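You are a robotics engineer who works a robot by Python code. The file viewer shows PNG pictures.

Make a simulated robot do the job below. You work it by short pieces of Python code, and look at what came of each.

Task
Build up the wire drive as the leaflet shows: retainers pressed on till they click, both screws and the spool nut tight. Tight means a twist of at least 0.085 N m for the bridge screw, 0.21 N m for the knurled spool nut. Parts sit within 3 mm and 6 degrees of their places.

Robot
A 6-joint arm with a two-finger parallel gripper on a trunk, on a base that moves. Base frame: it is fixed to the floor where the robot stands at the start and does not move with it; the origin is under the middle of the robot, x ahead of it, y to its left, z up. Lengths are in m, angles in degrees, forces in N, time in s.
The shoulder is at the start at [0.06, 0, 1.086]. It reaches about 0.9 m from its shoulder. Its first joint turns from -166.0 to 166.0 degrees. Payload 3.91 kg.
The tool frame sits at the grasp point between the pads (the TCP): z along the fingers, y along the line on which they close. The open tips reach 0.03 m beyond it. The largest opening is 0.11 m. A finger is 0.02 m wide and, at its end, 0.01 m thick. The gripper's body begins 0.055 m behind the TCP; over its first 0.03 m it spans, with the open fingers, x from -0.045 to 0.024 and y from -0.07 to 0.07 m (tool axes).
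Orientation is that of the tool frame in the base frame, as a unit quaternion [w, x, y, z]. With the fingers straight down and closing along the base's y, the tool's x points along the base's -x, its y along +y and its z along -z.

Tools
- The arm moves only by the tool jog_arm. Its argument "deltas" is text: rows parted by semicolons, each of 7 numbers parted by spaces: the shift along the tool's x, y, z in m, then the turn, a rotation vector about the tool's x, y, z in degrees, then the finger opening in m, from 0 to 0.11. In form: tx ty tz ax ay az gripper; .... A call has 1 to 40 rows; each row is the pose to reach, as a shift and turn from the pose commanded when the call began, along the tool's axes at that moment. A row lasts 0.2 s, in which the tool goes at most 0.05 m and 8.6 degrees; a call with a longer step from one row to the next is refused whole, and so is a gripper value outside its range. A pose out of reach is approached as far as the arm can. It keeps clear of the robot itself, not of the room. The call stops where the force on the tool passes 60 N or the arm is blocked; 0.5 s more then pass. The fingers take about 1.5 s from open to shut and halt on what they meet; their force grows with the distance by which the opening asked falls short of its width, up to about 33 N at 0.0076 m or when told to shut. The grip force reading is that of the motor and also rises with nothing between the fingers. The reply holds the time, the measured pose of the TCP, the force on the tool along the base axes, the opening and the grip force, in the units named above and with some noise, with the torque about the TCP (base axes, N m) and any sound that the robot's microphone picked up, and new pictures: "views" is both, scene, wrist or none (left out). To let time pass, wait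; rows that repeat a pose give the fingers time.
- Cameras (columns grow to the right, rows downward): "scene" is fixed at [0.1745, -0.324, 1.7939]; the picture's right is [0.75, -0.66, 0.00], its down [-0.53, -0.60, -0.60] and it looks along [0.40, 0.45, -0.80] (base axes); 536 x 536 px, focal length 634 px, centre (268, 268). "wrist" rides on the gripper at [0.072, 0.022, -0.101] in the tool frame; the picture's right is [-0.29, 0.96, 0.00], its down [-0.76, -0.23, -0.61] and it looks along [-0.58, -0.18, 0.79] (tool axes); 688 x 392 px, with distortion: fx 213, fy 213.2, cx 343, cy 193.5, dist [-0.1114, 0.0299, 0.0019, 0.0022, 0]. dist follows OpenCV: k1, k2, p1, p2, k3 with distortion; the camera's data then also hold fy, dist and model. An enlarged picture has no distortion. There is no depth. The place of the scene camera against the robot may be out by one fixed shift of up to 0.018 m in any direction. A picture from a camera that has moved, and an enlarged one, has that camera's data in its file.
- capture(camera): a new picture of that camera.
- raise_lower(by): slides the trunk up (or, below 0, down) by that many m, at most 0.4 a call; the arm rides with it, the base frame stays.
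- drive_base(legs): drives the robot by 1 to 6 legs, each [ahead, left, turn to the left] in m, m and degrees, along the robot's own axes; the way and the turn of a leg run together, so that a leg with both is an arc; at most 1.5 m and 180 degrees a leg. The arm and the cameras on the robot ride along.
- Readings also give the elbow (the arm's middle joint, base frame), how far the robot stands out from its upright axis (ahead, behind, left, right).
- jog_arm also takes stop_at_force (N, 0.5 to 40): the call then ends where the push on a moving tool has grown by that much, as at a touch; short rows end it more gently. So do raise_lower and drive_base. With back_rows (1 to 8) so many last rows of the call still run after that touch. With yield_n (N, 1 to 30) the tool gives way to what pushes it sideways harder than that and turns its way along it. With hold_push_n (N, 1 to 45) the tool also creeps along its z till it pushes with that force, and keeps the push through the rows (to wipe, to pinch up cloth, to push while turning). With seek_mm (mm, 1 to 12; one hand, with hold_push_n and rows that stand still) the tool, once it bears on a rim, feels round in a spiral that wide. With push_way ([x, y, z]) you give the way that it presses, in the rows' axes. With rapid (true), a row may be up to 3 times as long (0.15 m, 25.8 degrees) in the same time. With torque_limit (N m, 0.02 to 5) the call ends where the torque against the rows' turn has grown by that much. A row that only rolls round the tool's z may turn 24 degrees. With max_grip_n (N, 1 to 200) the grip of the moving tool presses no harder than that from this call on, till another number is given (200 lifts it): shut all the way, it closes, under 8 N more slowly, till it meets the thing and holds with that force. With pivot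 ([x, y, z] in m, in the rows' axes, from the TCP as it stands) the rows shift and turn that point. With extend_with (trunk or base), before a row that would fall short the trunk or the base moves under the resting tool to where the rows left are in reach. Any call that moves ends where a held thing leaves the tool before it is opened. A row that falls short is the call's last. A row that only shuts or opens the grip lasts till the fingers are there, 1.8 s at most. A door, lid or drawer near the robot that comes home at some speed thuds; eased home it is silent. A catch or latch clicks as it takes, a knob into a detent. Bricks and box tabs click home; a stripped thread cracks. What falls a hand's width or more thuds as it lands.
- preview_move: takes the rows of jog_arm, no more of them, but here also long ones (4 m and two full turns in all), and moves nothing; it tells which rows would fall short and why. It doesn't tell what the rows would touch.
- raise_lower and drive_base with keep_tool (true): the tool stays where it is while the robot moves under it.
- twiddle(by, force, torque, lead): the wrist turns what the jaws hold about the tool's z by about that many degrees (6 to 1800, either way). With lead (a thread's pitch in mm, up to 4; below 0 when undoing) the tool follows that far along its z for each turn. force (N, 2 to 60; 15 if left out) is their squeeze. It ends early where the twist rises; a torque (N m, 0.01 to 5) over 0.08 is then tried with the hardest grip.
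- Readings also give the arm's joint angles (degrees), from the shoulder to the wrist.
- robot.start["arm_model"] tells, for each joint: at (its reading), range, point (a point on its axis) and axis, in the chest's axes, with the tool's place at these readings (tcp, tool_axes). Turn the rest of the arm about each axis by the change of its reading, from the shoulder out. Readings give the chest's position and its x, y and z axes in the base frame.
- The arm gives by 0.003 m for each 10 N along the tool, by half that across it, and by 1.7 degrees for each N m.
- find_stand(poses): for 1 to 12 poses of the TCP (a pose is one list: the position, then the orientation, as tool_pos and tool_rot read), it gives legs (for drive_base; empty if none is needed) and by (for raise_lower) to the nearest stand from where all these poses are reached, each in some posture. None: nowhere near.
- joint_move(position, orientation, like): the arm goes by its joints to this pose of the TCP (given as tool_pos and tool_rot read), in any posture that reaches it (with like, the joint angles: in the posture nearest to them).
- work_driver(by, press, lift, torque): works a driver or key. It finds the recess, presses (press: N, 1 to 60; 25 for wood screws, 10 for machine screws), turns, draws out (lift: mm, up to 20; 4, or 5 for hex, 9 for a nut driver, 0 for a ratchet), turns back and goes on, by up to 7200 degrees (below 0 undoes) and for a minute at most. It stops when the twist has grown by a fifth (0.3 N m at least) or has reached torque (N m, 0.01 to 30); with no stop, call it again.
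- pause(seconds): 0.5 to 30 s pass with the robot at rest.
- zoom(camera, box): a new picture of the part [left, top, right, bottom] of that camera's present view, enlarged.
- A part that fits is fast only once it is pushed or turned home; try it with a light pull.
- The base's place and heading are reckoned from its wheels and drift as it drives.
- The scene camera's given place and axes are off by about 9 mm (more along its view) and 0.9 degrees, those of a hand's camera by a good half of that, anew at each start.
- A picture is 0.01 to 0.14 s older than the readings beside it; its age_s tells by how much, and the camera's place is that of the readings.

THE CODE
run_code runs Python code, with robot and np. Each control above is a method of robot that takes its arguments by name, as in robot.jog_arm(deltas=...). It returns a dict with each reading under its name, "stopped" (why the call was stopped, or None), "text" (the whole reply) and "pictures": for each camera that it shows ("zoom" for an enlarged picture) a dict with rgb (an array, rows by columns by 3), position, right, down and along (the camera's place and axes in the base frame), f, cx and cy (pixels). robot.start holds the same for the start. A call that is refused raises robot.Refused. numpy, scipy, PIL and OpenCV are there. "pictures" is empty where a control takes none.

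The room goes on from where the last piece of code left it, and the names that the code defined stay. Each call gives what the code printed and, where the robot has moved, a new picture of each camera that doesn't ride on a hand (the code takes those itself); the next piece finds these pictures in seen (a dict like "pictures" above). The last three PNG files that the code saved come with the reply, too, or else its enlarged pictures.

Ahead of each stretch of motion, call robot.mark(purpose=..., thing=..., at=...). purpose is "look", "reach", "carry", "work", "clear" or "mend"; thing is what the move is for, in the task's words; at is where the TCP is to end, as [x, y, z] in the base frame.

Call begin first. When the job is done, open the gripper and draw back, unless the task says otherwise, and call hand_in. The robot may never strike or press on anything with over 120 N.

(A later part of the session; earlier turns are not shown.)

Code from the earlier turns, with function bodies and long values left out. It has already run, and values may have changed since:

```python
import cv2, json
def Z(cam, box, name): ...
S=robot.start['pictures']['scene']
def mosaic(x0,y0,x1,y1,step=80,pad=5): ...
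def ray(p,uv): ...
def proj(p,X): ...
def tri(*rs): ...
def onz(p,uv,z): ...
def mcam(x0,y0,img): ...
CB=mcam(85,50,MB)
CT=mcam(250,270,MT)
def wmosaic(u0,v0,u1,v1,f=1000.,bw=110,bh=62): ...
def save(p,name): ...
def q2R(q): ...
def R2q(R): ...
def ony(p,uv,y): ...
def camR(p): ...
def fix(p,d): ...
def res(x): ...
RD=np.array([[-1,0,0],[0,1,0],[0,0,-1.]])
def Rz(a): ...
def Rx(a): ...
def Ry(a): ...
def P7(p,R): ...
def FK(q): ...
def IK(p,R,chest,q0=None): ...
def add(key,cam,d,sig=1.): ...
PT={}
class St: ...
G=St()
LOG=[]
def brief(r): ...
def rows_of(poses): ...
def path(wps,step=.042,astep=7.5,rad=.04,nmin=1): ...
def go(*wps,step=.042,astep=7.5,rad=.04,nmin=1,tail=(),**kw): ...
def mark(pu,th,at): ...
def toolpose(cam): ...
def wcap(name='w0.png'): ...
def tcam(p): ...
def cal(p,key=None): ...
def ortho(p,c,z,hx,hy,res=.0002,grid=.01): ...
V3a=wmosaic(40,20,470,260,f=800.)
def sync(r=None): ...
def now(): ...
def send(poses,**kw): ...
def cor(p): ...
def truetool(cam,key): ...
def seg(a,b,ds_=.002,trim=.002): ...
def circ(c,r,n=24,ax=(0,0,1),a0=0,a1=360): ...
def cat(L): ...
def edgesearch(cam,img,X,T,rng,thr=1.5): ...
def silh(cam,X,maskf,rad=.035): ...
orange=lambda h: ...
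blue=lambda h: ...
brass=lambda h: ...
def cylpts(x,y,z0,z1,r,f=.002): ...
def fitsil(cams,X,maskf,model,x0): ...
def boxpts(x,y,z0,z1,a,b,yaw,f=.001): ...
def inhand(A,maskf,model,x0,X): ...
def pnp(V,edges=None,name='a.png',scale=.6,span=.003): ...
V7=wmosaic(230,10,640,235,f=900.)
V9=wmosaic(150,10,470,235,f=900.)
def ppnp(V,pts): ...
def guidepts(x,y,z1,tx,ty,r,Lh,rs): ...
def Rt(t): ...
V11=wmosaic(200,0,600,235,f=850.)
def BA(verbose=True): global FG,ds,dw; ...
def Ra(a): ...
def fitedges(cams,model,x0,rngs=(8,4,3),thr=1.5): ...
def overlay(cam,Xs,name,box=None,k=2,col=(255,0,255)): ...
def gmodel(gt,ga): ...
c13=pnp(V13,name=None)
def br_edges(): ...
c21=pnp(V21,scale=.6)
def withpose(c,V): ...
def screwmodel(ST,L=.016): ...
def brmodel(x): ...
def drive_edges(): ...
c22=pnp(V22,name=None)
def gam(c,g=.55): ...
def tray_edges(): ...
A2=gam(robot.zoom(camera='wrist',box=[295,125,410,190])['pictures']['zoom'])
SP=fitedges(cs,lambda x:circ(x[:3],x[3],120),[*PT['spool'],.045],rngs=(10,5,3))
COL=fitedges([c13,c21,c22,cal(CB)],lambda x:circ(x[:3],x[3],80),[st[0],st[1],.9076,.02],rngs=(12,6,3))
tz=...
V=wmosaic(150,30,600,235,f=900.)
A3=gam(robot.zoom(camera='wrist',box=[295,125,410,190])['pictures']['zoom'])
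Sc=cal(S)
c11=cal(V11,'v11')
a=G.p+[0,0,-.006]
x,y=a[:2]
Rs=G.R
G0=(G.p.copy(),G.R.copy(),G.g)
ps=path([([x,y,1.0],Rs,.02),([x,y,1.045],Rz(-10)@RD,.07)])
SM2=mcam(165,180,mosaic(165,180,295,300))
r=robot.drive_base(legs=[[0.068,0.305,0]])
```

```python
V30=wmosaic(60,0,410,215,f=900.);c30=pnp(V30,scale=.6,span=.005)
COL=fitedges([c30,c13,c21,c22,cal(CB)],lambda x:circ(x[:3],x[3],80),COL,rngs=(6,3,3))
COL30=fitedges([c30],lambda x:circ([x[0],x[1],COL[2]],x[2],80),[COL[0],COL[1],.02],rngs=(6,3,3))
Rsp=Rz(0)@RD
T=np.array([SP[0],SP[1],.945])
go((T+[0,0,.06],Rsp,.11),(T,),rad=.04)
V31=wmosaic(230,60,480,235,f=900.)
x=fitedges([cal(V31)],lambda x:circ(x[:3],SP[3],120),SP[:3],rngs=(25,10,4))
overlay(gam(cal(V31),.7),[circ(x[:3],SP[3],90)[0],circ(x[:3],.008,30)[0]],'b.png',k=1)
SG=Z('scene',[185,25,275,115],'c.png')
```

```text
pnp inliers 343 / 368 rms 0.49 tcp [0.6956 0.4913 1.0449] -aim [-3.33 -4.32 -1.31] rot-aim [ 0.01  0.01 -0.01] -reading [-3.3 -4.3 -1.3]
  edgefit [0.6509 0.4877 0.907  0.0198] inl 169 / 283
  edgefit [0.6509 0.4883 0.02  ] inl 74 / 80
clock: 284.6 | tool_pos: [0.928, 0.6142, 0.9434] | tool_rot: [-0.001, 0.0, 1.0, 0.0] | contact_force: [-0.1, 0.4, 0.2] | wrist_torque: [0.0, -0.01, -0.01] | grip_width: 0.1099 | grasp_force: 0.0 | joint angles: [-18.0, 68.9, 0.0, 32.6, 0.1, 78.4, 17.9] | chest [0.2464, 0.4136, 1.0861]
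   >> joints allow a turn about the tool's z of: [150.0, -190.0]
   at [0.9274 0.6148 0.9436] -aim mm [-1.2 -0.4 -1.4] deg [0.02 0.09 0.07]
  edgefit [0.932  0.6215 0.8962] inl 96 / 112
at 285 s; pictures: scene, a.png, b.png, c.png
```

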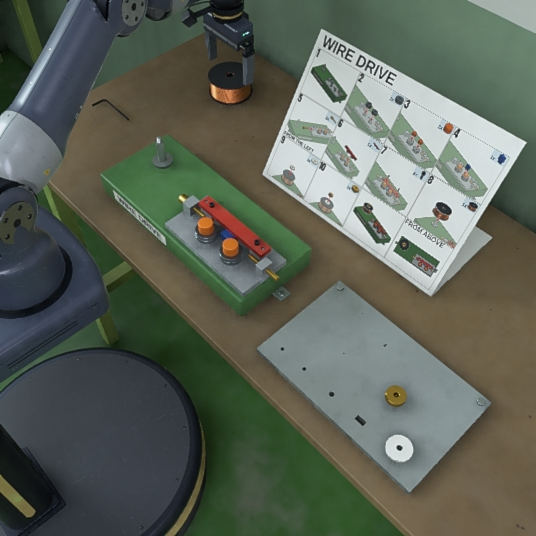

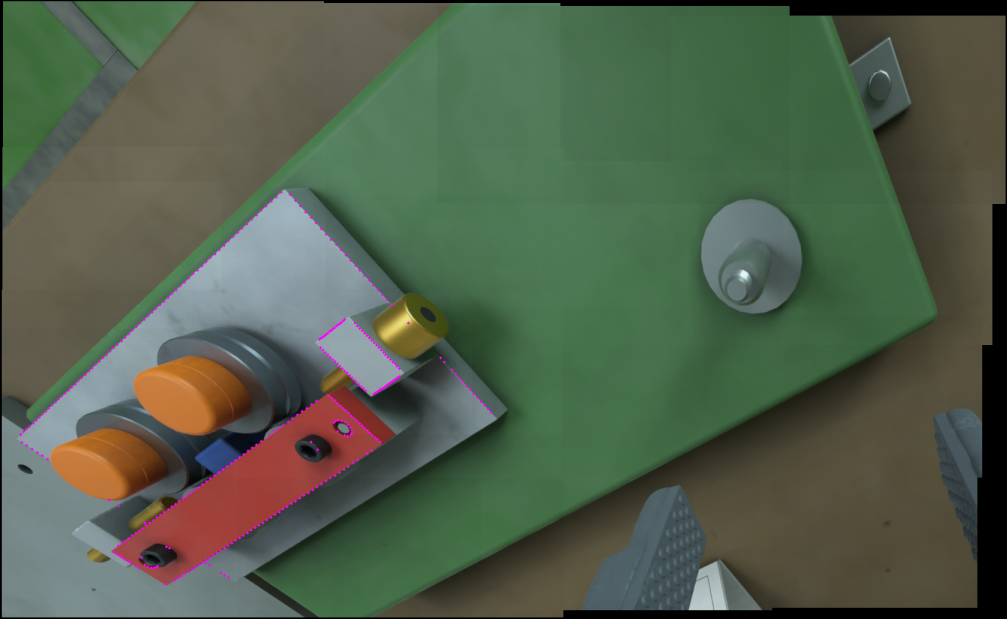

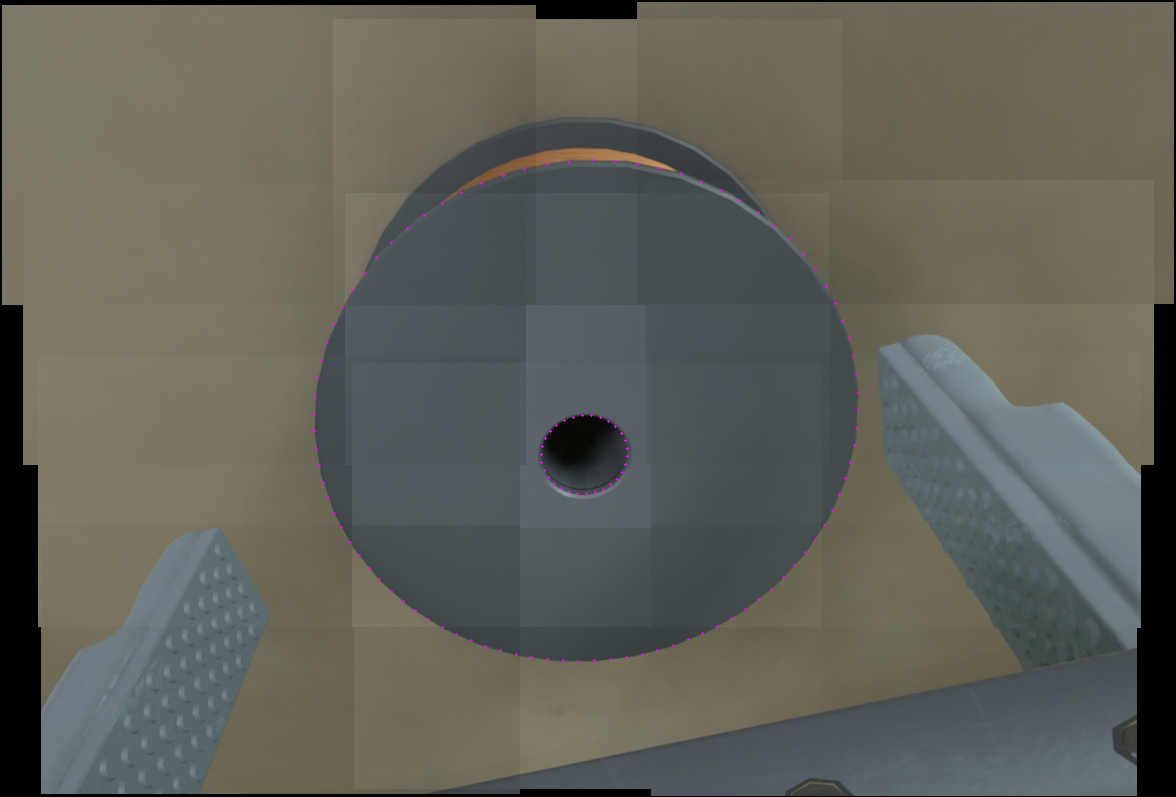

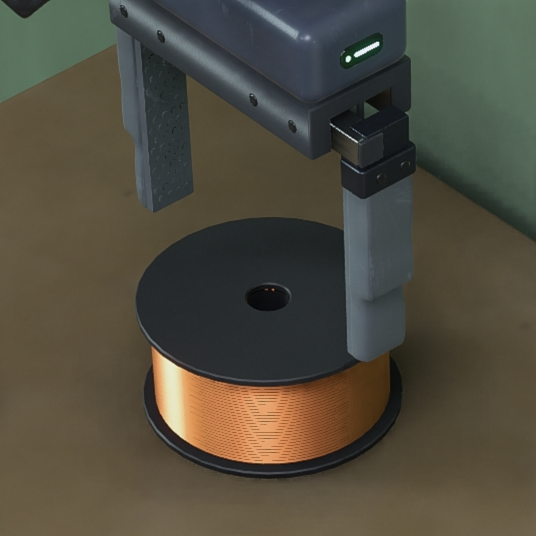

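```python
DR=np.array([.0035,.0045,0])   # reading frame minus measured layout, at this stand
a=G.p+[.0048,.0067,0]
r=go((a+[0,0,-.010],),(a+[0,0,-.060],),step=.022,rad=.004,tail=[0.0],max_grip_n=200)
V32=wmosaic(230,60,480,235,f=900.)
def upcam(V):
    c=cal(tcam(V));q=dict(c)
    for k in('position','right','down','along'):q[k]=RD@c[k]
    return q
U=upcam(V32)
x=fitedges([U],lambda x:circ(x[:3],.05,120),[0,0,.012],rngs=(20,10,4))
overlay(gam(U,.7),[circ(x[:3],.05,90)[0],circ(x[:3]+[0,0,.001],.008,30)[0],circ(x[:3]-[0,0,.043],.05,90)[0]],'b.png',k=1)
SG=Z('scene',[185,30,275,120],'c.png')
```

```text
clock: 286.9 | tool_pos: [0.9311, 0.6212, 0.8812] | tool_rot: [-0.002, 0.0, 1.0, -0.001] | contact_force: [0.9, -1.5, 0.3] | wrist_torque: [0.35, -0.02, -0.08] | grip_width: 0.0991 | grasp_force: 33.0 | joint angles: [-18.5, 75.4, 0.0, 30.2, 0.0, 74.5, 18.4] | chest [0.2464, 0.4136, 1.0861]
   >> joints allow a turn about the tool's z of: [150.0, -190.0]
   at [0.9322 0.622  0.8825] -aim mm [-1.1  0.  -2.5] deg [-0.06  0.27 -0.03]
  edgefit [-0.0004 -0.0002  0.0114] inl 32 / 70
at 287 s; pictures: scene, b.png, c.png
```

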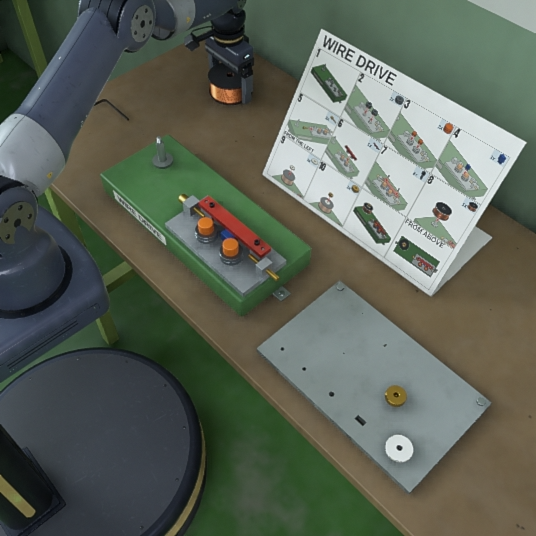

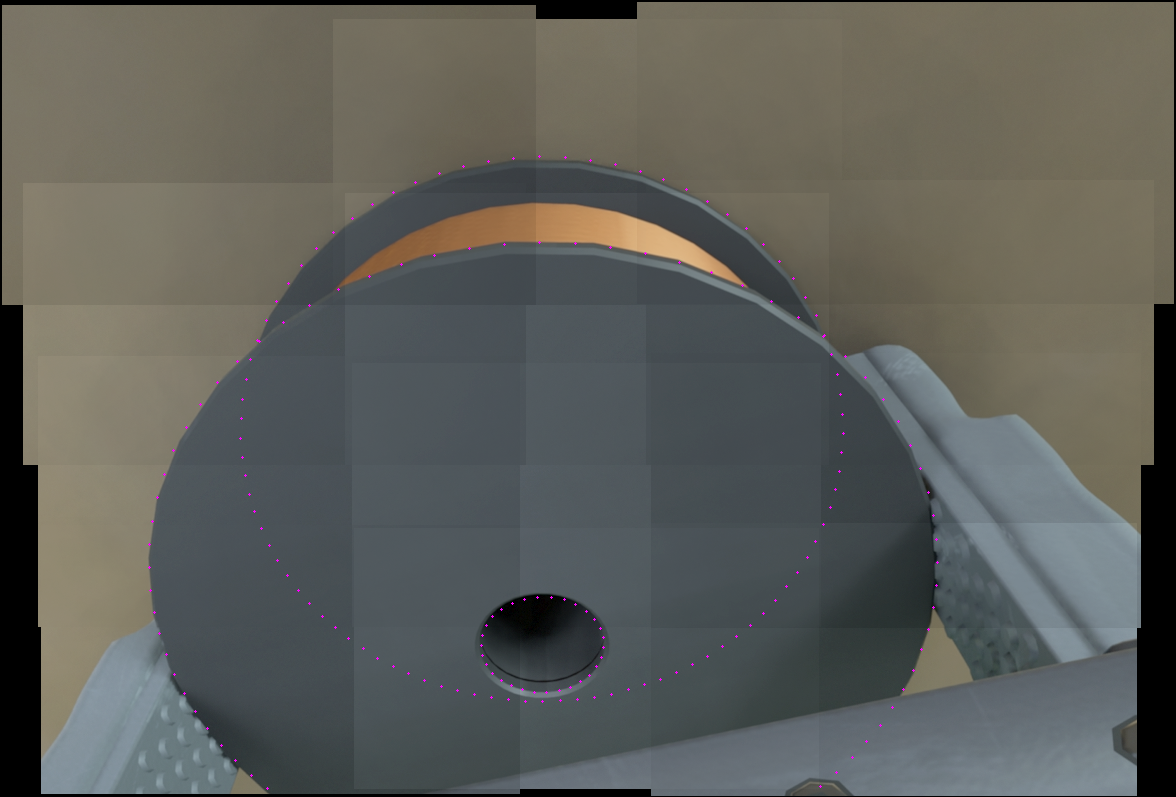

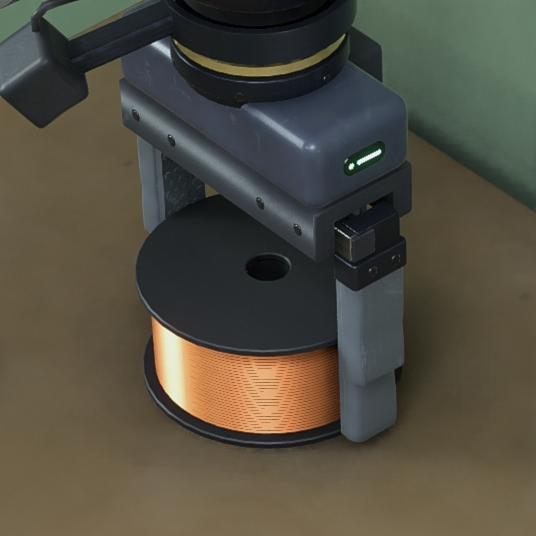

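```python
SPN=np.array([.6507,.4880,.907])
mark('carry','wire spool',SPN+DR+[0,0,.031])
T=np.array([SPN[0]+DR[0]+.0005,SPN[1]+DR[1],1.008])
x,y=G.p[:2]
go(([x,y,.93],),([x-.06,y-.025,1.03],),([T[0],T[1],1.05],),(T,),rad=.04,step=.035)
V33=wmosaic(60,20,480,235,f=900.)
def shifted(V):
    q=dict(V);q['position']=V['position']-DR;return q
c33=pnp(shifted(V33),scale=.6,span=.004)
U=upcam(V33)
xs=fitedges([U],lambda x:circ(x[:3],.05,120),[0,0,.0114],rngs=(12,6,4))
xb=fitedges([U],lambda x:circ([x[0],x[1],xs[2]-.041],.05,60,a0=125,a1=205),xs[:2],rngs=(6,4,3))
xb0=fitedges([upcam(V32)],lambda x:circ([x[0],x[1],.0114-.041],.05,60,a0=125,a1=205),xs[:2],rngs=(6,4,3))
SG=Z('scene',[110,80,210,180],'c.png')
```

```text
clock: 290.5 | tool_pos: [0.6543, 0.4916, 1.0063] | tool_rot: [-0.002, 0.0, 1.0, -0.001] | contact_force: [0.5, 0.1, -10.7] | wrist_torque: [-0.01, 0.01, 0.01] | grip_width: 0.099 | grasp_force: 33.4 | joint angles: [-12.9, 21.5, 0.0, 105.2, 0.0, 53.6, 12.8] | chest [0.246, 0.4133, 1.086]
   >> joints allow a turn about the tool's z of: [160.0, -180.0]
   at [0.6538 0.4914 1.0061] -aim mm [-0.9 -1.1 -1.9] deg [-0.06  0.23 -0.03]
pnp inliers 310 / 328 rms 0.53 tcp [0.652  0.4878 1.0066] -aim [-2.74 -4.67 -1.42] rot-aim [-0.05  0.23 -0.  ] -reading [1.7 1.  0.4]
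  edgefit [-0.0002 -0.0003  0.0115] inl 33 / 69
  edgefit [-0.0003 -0.    ] inl 41 / 51
  edgefit [-0.0003  0.0001] inl 38 / 45
at 291 s; pictures: scene, a.png, c.png
```

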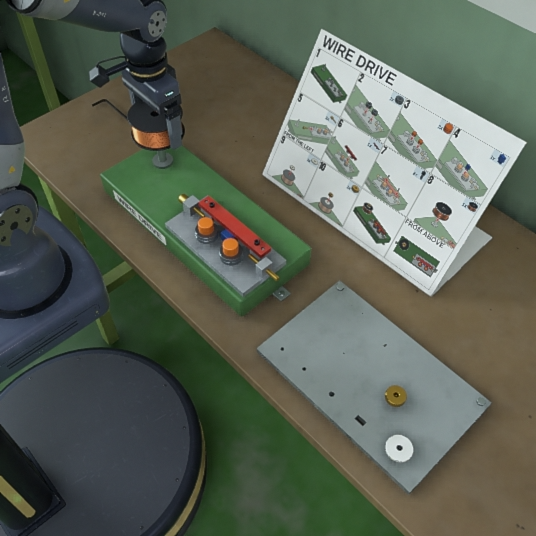

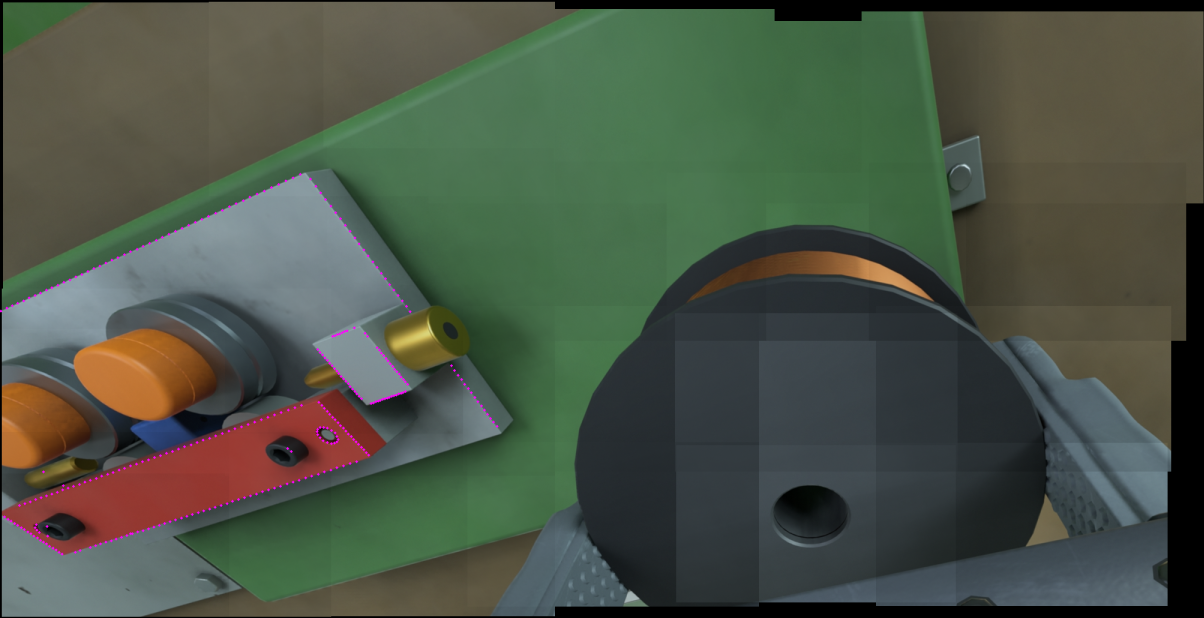

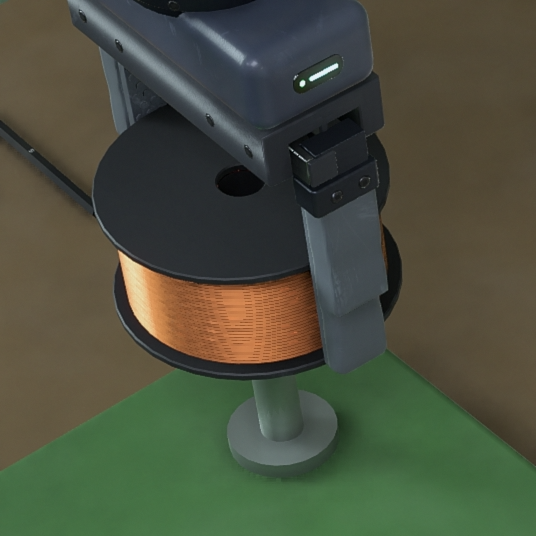

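```python
r=go((cor([.6511,.4883,1.0]),),(cor([.6511,.4883,.9345]),),step=.008,rad=.002,stop_at_force=9)
V34=wmosaic(60,20,480,235,f=900.);c34=pnp(shifted(V34),scale=.6,span=.004)
SG=Z('scene',[110,100,210,200],'c.png')
```

```text
clock: 294.3 | tool_pos: [0.6533, 0.4913, 0.9382] | tool_rot: [-0.003, 0.0, 1.0, -0.001] | contact_force: [0.0, -0.6, -9.9] | wrist_torque: [0.02, -0.02, 0.0] | grip_width: 0.099 | grasp_force: 33.0 | joint angles: [-13.0, 30.2, 0.0, 108.5, 0.0, 41.5, 12.9] | chest [0.2461, 0.4134, 1.0859]
   >> joints allow a turn about the tool's z of: [160.0, -180.0]
   >> stopped in row 11: the force on the tool changed by as much as was asked; the commanded pose now lies on the row's line, as far along as the tool got
   STOPPED: stopped in row 11: the force on the tool changed by as much as was asked; the commanded pose now lies on the row's line, as far along as the tool got
   at [0.6531 0.4926 0.9388] -aim mm [-0.7 -0.4  2.9] deg [-0.08  0.29  0.09]
pnp inliers 111 / 168 rms 0.34 tcp [0.651  0.4879 0.9385] -aim [-2.11 -4.65 -0.23] rot-aim [ 0.   -0.01 -0.01] -reading [ 1.4 -0.2 -0.2]
at 294 s; pictures: scene, a.png, c.png
```

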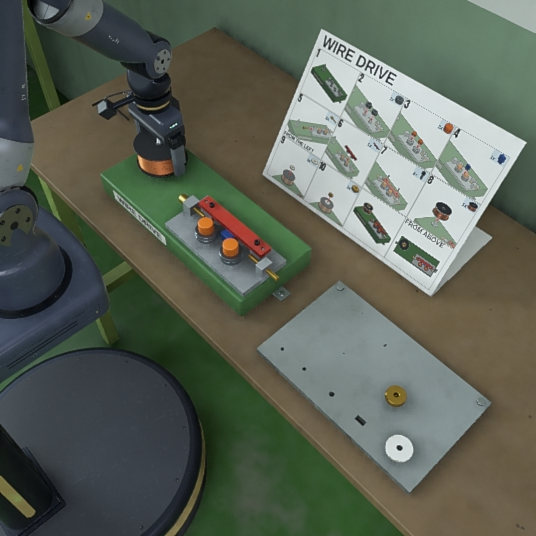

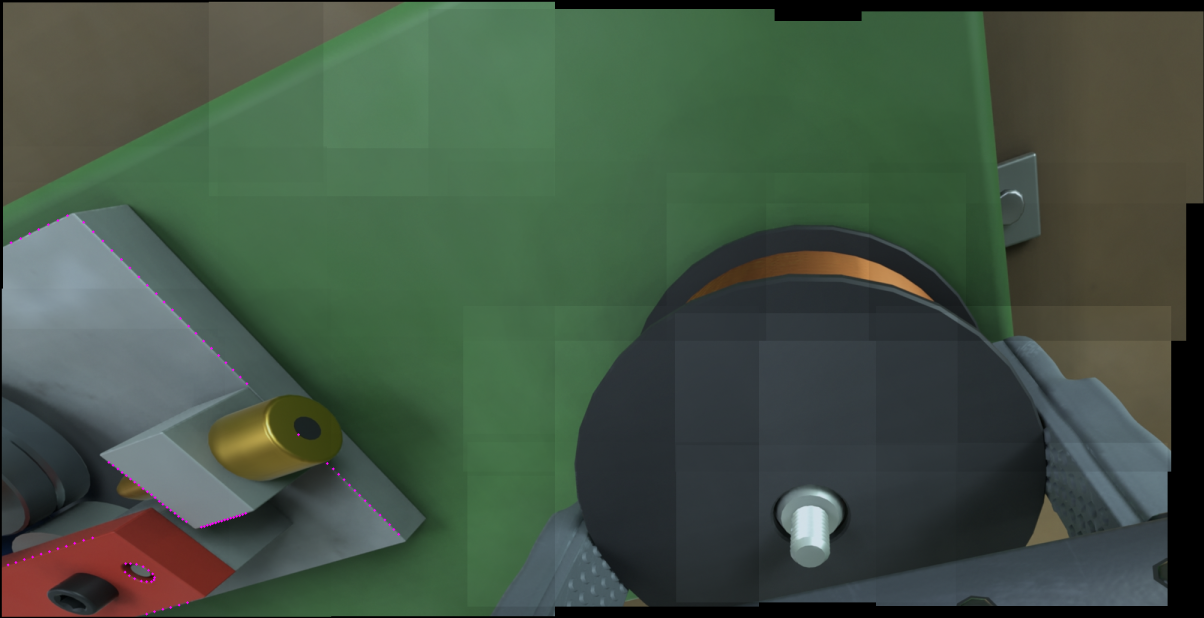

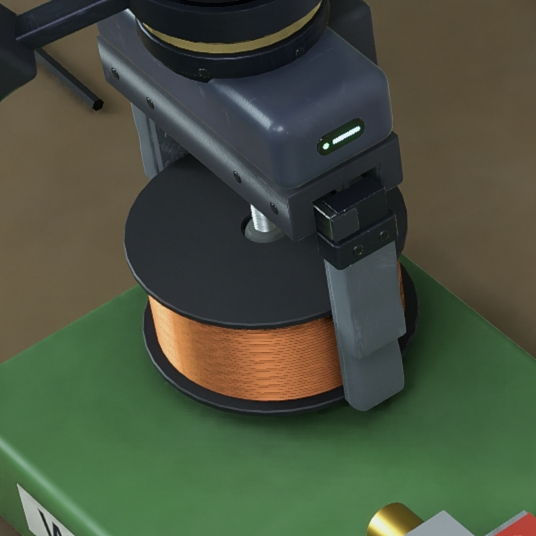

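```python
print(onz(c34,np.array((810,555))/.6,.9643))
WT=fitedges([cal(V7,'v7'),cal(V3a,'v3'),cal(V9,'v9')],lambda x:circ(x[:3],x[3],80),[*PT['washer'],.0195],rngs=(3,2))
white=lambda h:(h[...,2]>135)&(h[...,1]<40)
mark('clear','wire spool',[G.p[0],G.p[1],1.02])
a=G.p+[.0004,0,-.0005]
send([(a,G.R,.11)])
DRt=np.array([.003,.004,0])
T=np.array([*PT['washer'][:2],.9005])+DRt
mark('reach','white washer',T)
x,y=G.p[:2]
R0e=Ry(-.1)@RD
go(([x,y,1.005],None,.11),([x,y-.015,1.05],None,.11),([T[0],T[1],1.0],R0e,.054),(T+[0,0,.018],),rad=.04)
V35=wmosaic(150,60,560,235,f=900.);c35=pnp(shifted(V35),tray_edges(),scale=.6,span=.005)
xw=fitedges([c35],lambda x:circ([x[0],x[1],PT['washer'][2]-.0005],.02,60,a0=-100,a1=100),PT['washer'][:2],rngs=(8,4,3))
th=fitedges([c35],lambda x:circ([xw[0],xw[1],x[0]],.02,40,a0=130,a1=200),[.872],rngs=(6,4,3))
overlay(c35,[circ([*xw,PT['washer'][2]-.0005],.02,60)[0],circ([*xw,th[0]],.02,60)[0]],'b.png',box=(750,350,1150,700),k=2)
```

```text
[0.6497 0.4879 0.9643]
  edgefit [ 0.5659 -0.1971  0.8762  0.0195] inl 157 / 166
clock: 295.6 | tool_pos: [0.6526, 0.4912, 0.9375] | tool_rot: [-0.003, 0.0, 1.0, -0.001] | contact_force: [0.4, -0.1, -0.2] | wrist_torque: [-0.04, 0.02, 0.0] | grip_width: 0.1099 | grasp_force: 0.0 | joint angles: [-13.0, 30.5, 0.0, 108.5, 0.0, 41.3, 12.9] | chest [0.2462, 0.4136, 1.0854]
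   >> joints allow a turn about the tool's z of: [160.0, -180.0]
   at [0.6519 0.4927 0.9376] -aim mm [-1.7  0.1 -0.6] deg [-0.08  0.06 -0.11]
clock: 301.0 | tool_pos: [0.5675, -0.1924, 0.9155] | tool_rot: [0.002, 0.0, 1.0, 0.002] | contact_force: [0.2, 0.3, -0.3] | wrist_torque: [-0.04, 0.01, -0.01] | grip_width: 0.0543 | grasp_force: 0.0 | joint angles: [66.6, 72.4, 0.0, 30.3, 0.4, 77.2, -66.8] | chest [0.2469, 0.4111, 1.0862]
   >> joints allow a turn about the tool's z of: [240.0, -100.0]
   at [ 0.5691 -0.1926  0.9167] -aim mm [ 0.4  0.5 -1.8] deg [ 0.15 -0.17  0.07]
pnp inliers 130 / 137 rms 0.3 tcp [ 0.5657 -0.1955  0.9168] -aim [-3.07 -2.4  -1.68] rot-aim [ 0.17 -0.18  0.04] -reading [0.1 1.6 0.1]
  edgefit [ 0.5656 -0.1969] inl 60 / 60
  edgefit [0.8723] inl 40 / 40
at 301 s; pictures: scene, a.png, b.png
```

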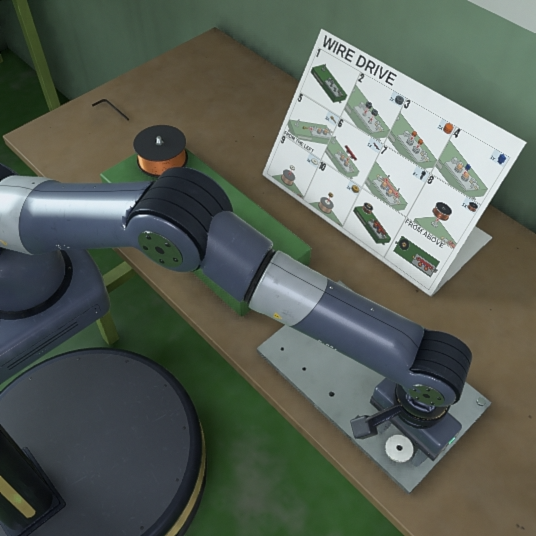

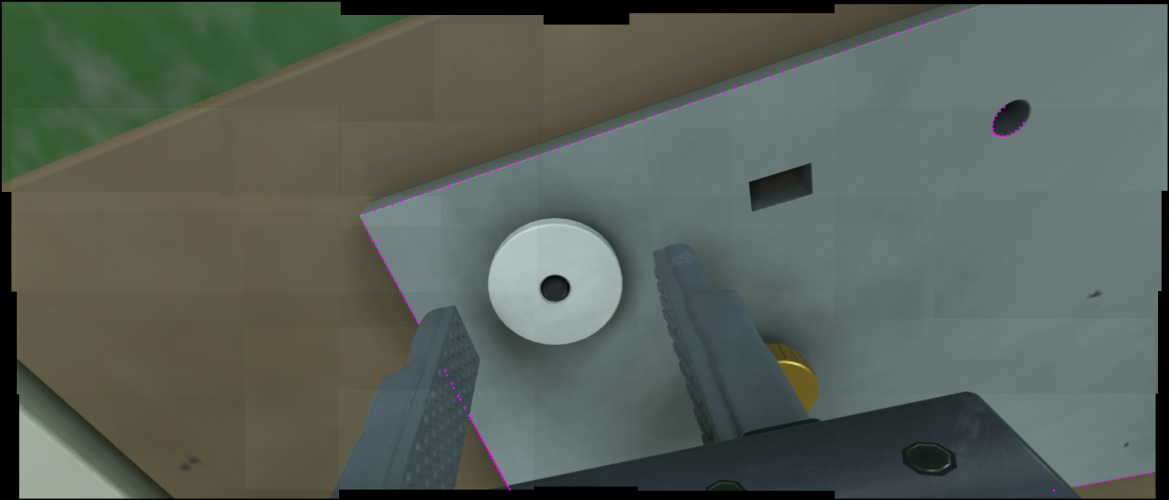

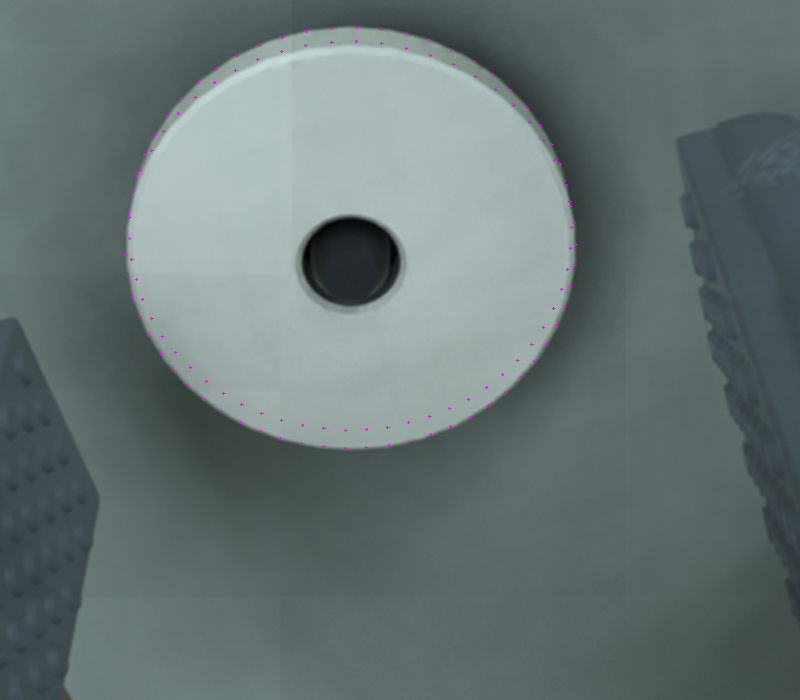

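```python
go((cor([xw[0],xw[1],.9000]),),step=.015,tail=[0.0])
assert .036<G.last['grip_width']<.042
STUD=np.array([.6503,.4881,.9643])
T=np.array([STUD[0]+.0028,STUD[1]+.0042,1.0])
mark('carry','white washer',[T[0],T[1],.982])
x,y=G.p[:2]
go(([x,y,.985],),([.63,.08,1.035],),([T[0],T[1],1.05],),(T,),rad=.045)
V36=wmosaic(60,20,480,235,f=900.);c36=pnp(shifted(V36),scale=.6,span=.004)
U=upcam(V36);xh=fitedges([U],lambda x:circ([x[0],x[1],-.0245],.02,60,a0=-80,a1=40),[0,0],rngs=(8,4,3))
xh2=fitedges([U],lambda x:circ([x[0],x[1],-.0279],.02,60,a0=110,a1=220),[0,0],rngs=(8,4,3))
SPT=fitedges([c36],lambda x:circ(x[:3],.0497,120),[.6505,.488,.950],rngs=(8,4,3))
SG=Z('scene',[115,85,205,175],'c.png')
```

```text
clock: 303.4 | tool_pos: [0.5663, -0.1947, 0.8984] | tool_rot: [0.002, -0.001, 1.0, 0.004] | contact_force: [0.5, 0.2, -0.2] | wrist_torque: [-0.01, 0.0, 0.01] | grip_width: 0.0388 | grasp_force: 33.0 | joint angles: [66.7, 74.1, 0.0, 29.9, 0.4, 76.3, -67.0] | chest [0.2469, 0.411, 1.0862]
   >> joints allow a turn about the tool's z of: [240.0, -100.0]
   at [ 0.5676 -0.1955  0.899 ] -aim mm [-1.1 -0.9 -2.6] deg [ 0.43 -0.21  0.14]
clock: 308.8 | tool_pos: [0.6525, 0.4918, 0.9989] | tool_rot: [0.003, -0.001, 1.0, 0.001] | contact_force: [-0.4, -0.2, 0.1] | wrist_torque: [0.01, 0.01, 0.02] | grip_width: 0.0388 | grasp_force: 32.9 | joint angles: [-12.7, 21.9, 0.0, 106.2, 0.1, 51.5, 12.4] | chest [0.2463, 0.4132, 1.0867]
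   >> joints allow a turn about the tool's z of: [160.0, -180.0]
   at [0.6522 0.4905 0.9992] -aim mm [-0.9 -1.8 -0.8] deg [ 0.16 -0.3   0.1 ]
pnp inliers 301 / 319 rms 0.51 tcp [0.6501 0.4866 0.9995] -aim [-2.96 -5.7  -0.5 ] rot-aim [ 0.17 -0.3   0.11] -reading [1.4 0.6 0.3]
  edgefit [ 0.0006 -0.0002] inl 53 / 60
  edgefit [ 0.0007 -0.0001] inl 57 / 58
  edgefit [0.6507 0.4881 0.9512] inl 78 / 97
at 309 s; pictures: scene, a.png, c.png
```

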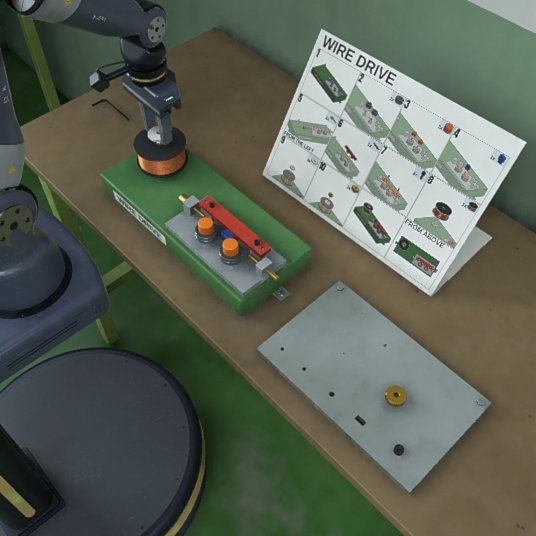

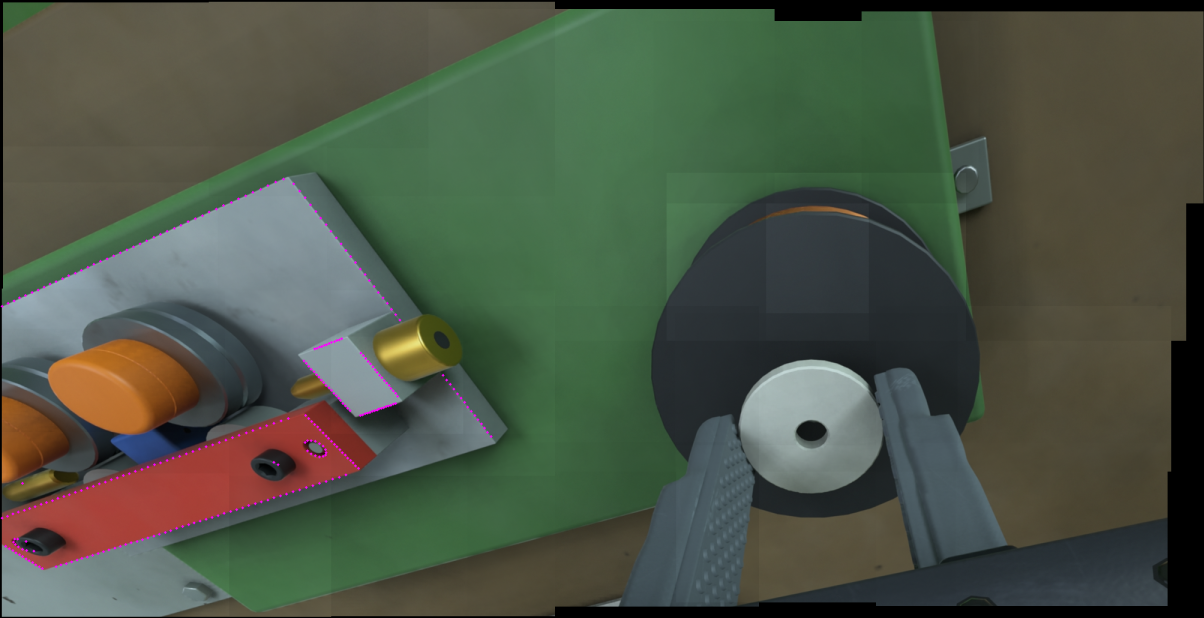

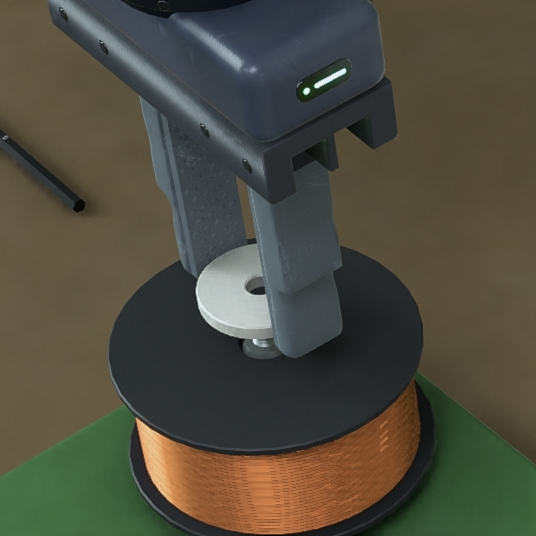

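```python
Rn=Ry(.25)@Rx(-.1)@G.R
r=go((cor([.6499,.4882,.996]),Rn),(cor([.6499,.4882,.9803]),),step=.003,rad=.001,stop_at_force=4)
V37=wmosaic(60,20,480,235,f=900.);c37=pnp(shifted(V37),scale=.6,span=.004)
SG=Z('scene',[115,90,205,180],'c.png')
```

```text
clock: 311.2 | tool_pos: [0.6518, 0.4934, 0.9811] | tool_rot: [0.003, -0.001, 1.0, 0.001] | contact_force: [0.5, 0.5, 1.2] | wrist_torque: [-0.03, -0.01, -0.01] | grip_width: 0.0388 | grasp_force: 33.7 | joint angles: [-13.1, 24.1, 0.0, 107.3, 0.0, 48.3, 12.9] | chest [0.2464, 0.4133, 1.0867]
   >> joints allow a turn about the tool's z of: [160.0, -180.0]
   >> stopped in row 9: the force on the tool changed by as much as was asked; the commanded pose now lies on the row's line, as far along as the tool got
   STOPPED: stopped in row 9: the force on the tool changed by as much as was asked; the commanded pose now lies on the row's line, as far along as the tool got
   at [0.6514 0.4925 0.9824] -aim mm [-1.5 -1.4  1.6] deg [ 0.17 -0.35  0.13]
pnp inliers 223 / 267 rms 0.56 tcp [0.6498 0.4888 0.9816] -aim [-1.63 -3.71 -0.8 ] rot-aim [-0.   -0.02  0.  ] -reading [ 1.9  0.8 -0.8]
at 311 s; pictures: scene, a.png, c.png
```

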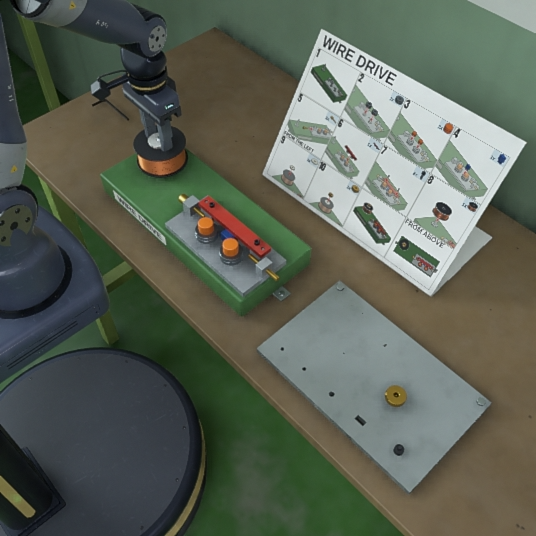

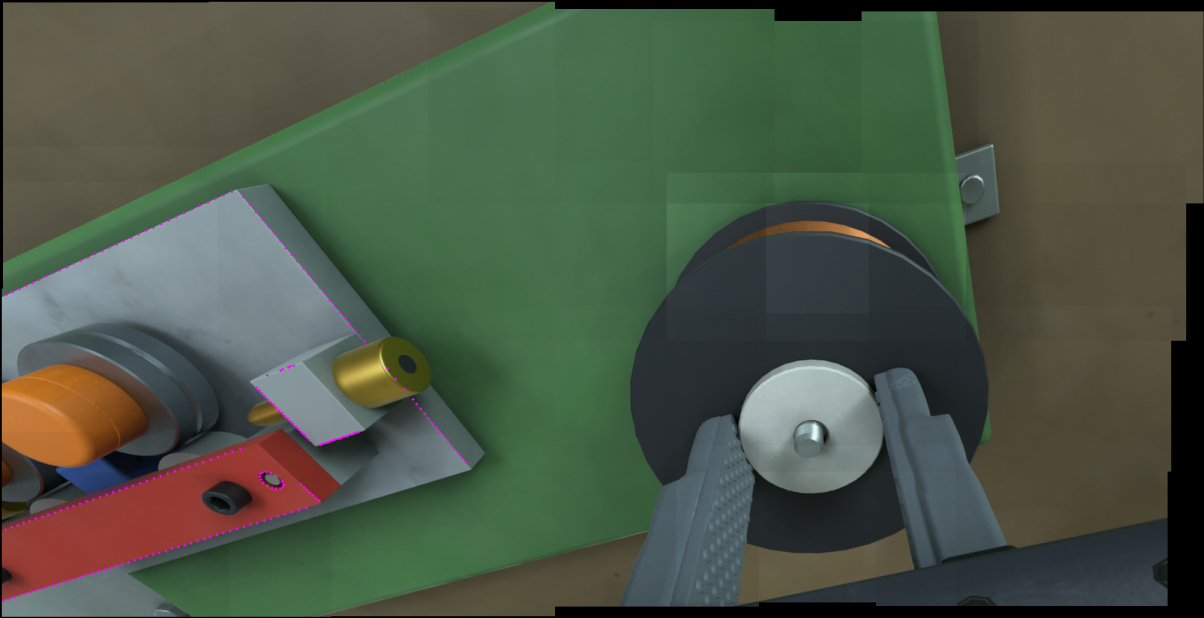

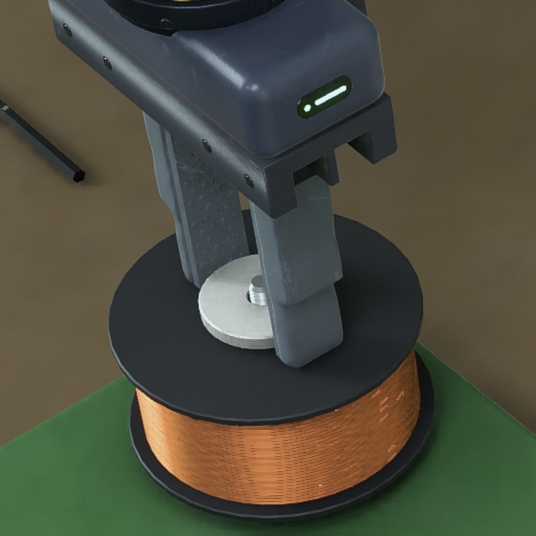

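```python
mark('clear','white washer',[G.p[0],G.p[1],1.03])
send([(G.p,G.R,.05)])
T=np.array([*PT['nut'][:2],.8995])+[.003,.0022,.002]
mark('reach','knurled spool nut',T)
x,y=G.p[:2]
go(([x,y,1.05],None,.05),([.635,.08,1.03],RD),([T[0],T[1],.995],RD,.046),(T+[0,0,.020],),rad=.04)
V38=wmosaic(150,30,560,235,f=900.);c38=pnp(shifted(V38),tray_edges(),scale=.6,span=.005)
NUT=fitsil([c38,cal(V7,'v7'),cal(V9,'v9'),cal(V3a,'v3'),cal(CT)],PT['nut']+[0,.008,0],brass,lambda x:cylpts(*x,f=.001),[*PT['nut'][:2],.867,.879,.016])
N1=fitsil([c38],PT['nut']+[0,.008,0],brass,lambda x:cylpts(x[0],x[1],*NUT[2:],f=.001),NUT[:2])
SG=Z('scene',[115,100,205,190],'c.png')
```

```text
clock: 311.8 | tool_pos: [0.6523, 0.4936, 0.9815] | tool_rot: [0.003, -0.001, 1.0, 0.0] | contact_force: [0.4, 0.2, 0.4] | wrist_torque: [-0.03, -0.02, 0.03] | grip_width: 0.0496 | grasp_force: 0.1 | joint angles: [-13.2, 24.1, 0.0, 107.2, 0.0, 48.4, 13.0] | chest [0.2464, 0.4133, 1.0867]
   >> mean force: [0.0, 0.45, 1.49]
   >> joints allow a turn about the tool's z of: [160.0, -180.0]
   at [0.6532 0.4933 0.9816] -aim mm [ 1.8  0.9 -0.9] deg [-0.05 -0.01 -0.04]
clock: 316.9 | tool_pos: [0.6256, -0.1357, 0.922] | tool_rot: [0.0, 0.002, 1.0, -0.001] | contact_force: [0.6, -0.4, 0.2] | wrist_torque: [-0.03, -0.04, 0.05] | grip_width: 0.0462 | grasp_force: 0.1 | joint angles: [59.6, 66.8, 0.0, 40.9, -0.1, 72.2, -59.5] | chest [0.2462, 0.4113, 1.0862]
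   >> joints allow a turn about the tool's z of: [230.0, -110.0]
   at [ 0.6265 -0.137   0.9218] -aim mm [-1.4 -0.1  0.3] deg [-0.11  0.01 -0.23]
pnp inliers 136 / 143 rms 0.23 tcp [ 0.6227 -0.1385  0.9223] -aim [-5.25 -1.58  0.81] rot-aim [-0.08 -0.   -0.26] -reading [-0.3  3.   0.5]
  fit [ 0.6249 -0.139   0.8688  0.8789  0.0162] rms 4.32
  fit [ 0.6249 -0.1388] rms 0.73
at 317 s; pictures: scene, a.png, c.png
```

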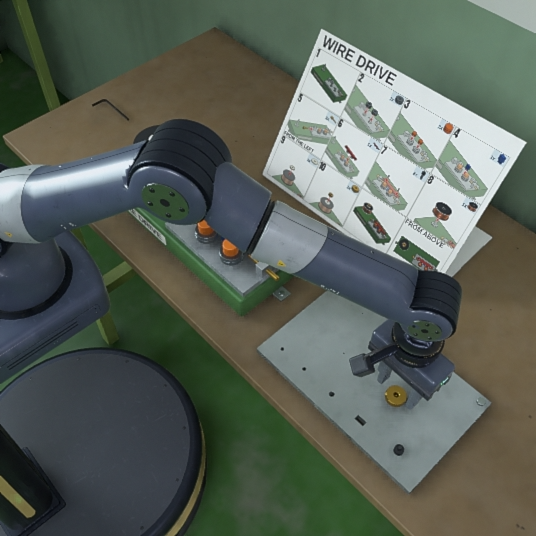

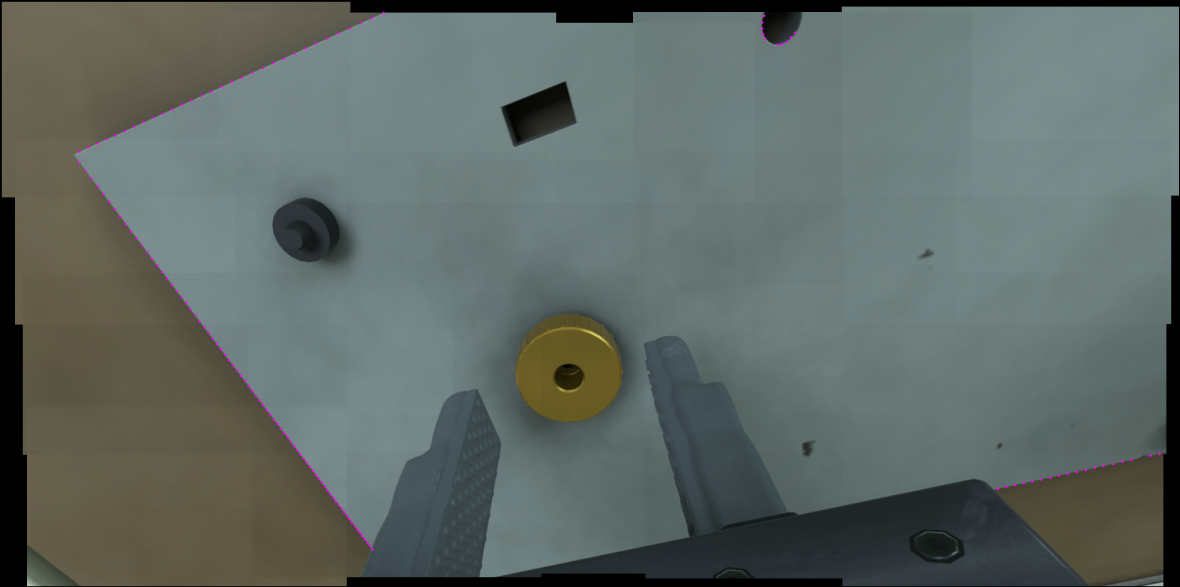

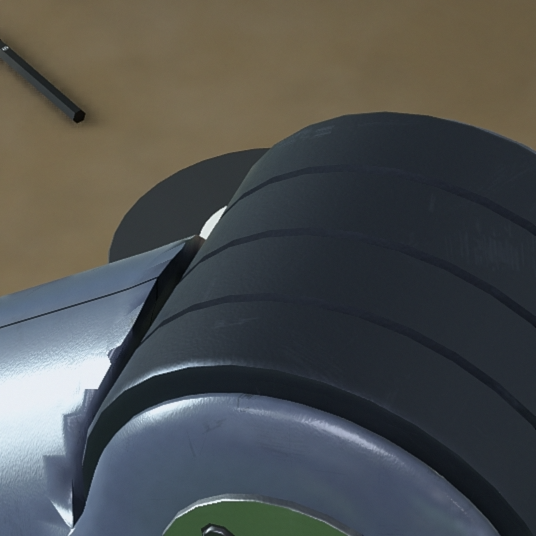

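```python
go((cor([N1[0]+.0003,N1[1],.9003]),),step=.015,tail=[0.0])
assert .028<G.last['grip_width']<.034
V39=wmosaic(150,30,560,235,f=900.);c39=pnp(shifted(V39),tray_edges(),name=None,span=.005);zN=NUT[3]-G.mp[2];print('nut top rel',zN)
T=np.array([STUD[0]+.0028,STUD[1]+.0050,1.007])
mark('carry','knurled spool nut',[T[0],T[1],.996])
x,y=G.p[:2]
go(([x,y,.99],),([.64,.10,1.04],),([T[0],T[1],1.055],),(T,),rad=.045)
V40=wmosaic(60,20,480,235,f=900.);c40=pnp(shifted(V40),scale=.6,span=.004)
A=wmosaic(285,110,425,215,f=1300.)
hn=inhand(A,brass,lambda x:cylpts(x[0],x[1],zN-.0101,zN,NUT[4],f=.001),[0,0],[0,.008,zN])
SPT=fitedges([c40],lambda x:circ(x[:3],.0497,120),[.6505,.488,.950],rngs=(8,4,3))
SG=Z('scene',[115,85,205,175],'c.png')
```

```text
clock: 318.6 | tool_pos: [0.6291, -0.1369, 0.8992] | tool_rot: [0.0, 0.002, 1.0, 0.0] | contact_force: [-0.3, 1.1, 2.0] | wrist_torque: [0.0, -0.01, -0.01] | grip_width: 0.0304 | grasp_force: 33.1 | joint angles: [59.4, 68.9, 0.0, 40.4, -0.1, 70.6, -59.3] | chest [0.2462, 0.4113, 1.0862]
   >> joints allow a turn about the tool's z of: [230.0, -110.0]
   at [ 0.6278 -0.1369  0.9005] -aim mm [-2.6  0.4  1. ] deg [ 0.03  0.22 -0.17]
pnp inliers 120 / 126 rms 0.4 tcp [ 0.6258 -0.1389  0.9011] -aim [-4.66 -1.68  1.58] rot-aim [ 0.06  0.19 -0.23] -reading [1.4 2.4 0.6]
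nut top rel -0.02215254977304959
clock: 323.6 | tool_pos: [0.6528, 0.4947, 1.0054] | tool_rot: [0.0, 0.002, 1.0, 0.0] | contact_force: [0.4, -0.4, -0.6] | wrist_torque: [0.02, -0.04, -0.01] | grip_width: 0.0307 | grasp_force: 32.7 | joint angles: [-13.3, 21.4, 0.0, 105.4, 0.0, 53.3, 13.4] | chest [0.2459, 0.4135, 1.0861]
   >> joints allow a turn about the tool's z of: [160.0, -180.0]
   at [0.6529 0.4936 1.0078] -aim mm [-0.2  0.5  0.8] deg [-0.05  0.1  -0.21]
pnp inliers 310 / 332 rms 0.49 tcp [0.6507 0.4902 1.006 ] -aim [-2.45 -2.9  -0.97] rot-aim [-0.04  0.09 -0.2 ] -reading [ 1.2  1.2 -1.8]
  fit [-0.0004 -0.0003] rms 1.86
  edgefit [0.6508 0.488  0.951 ] inl 87 / 98
at 324 s; pictures: scene, a.png, c.png
```

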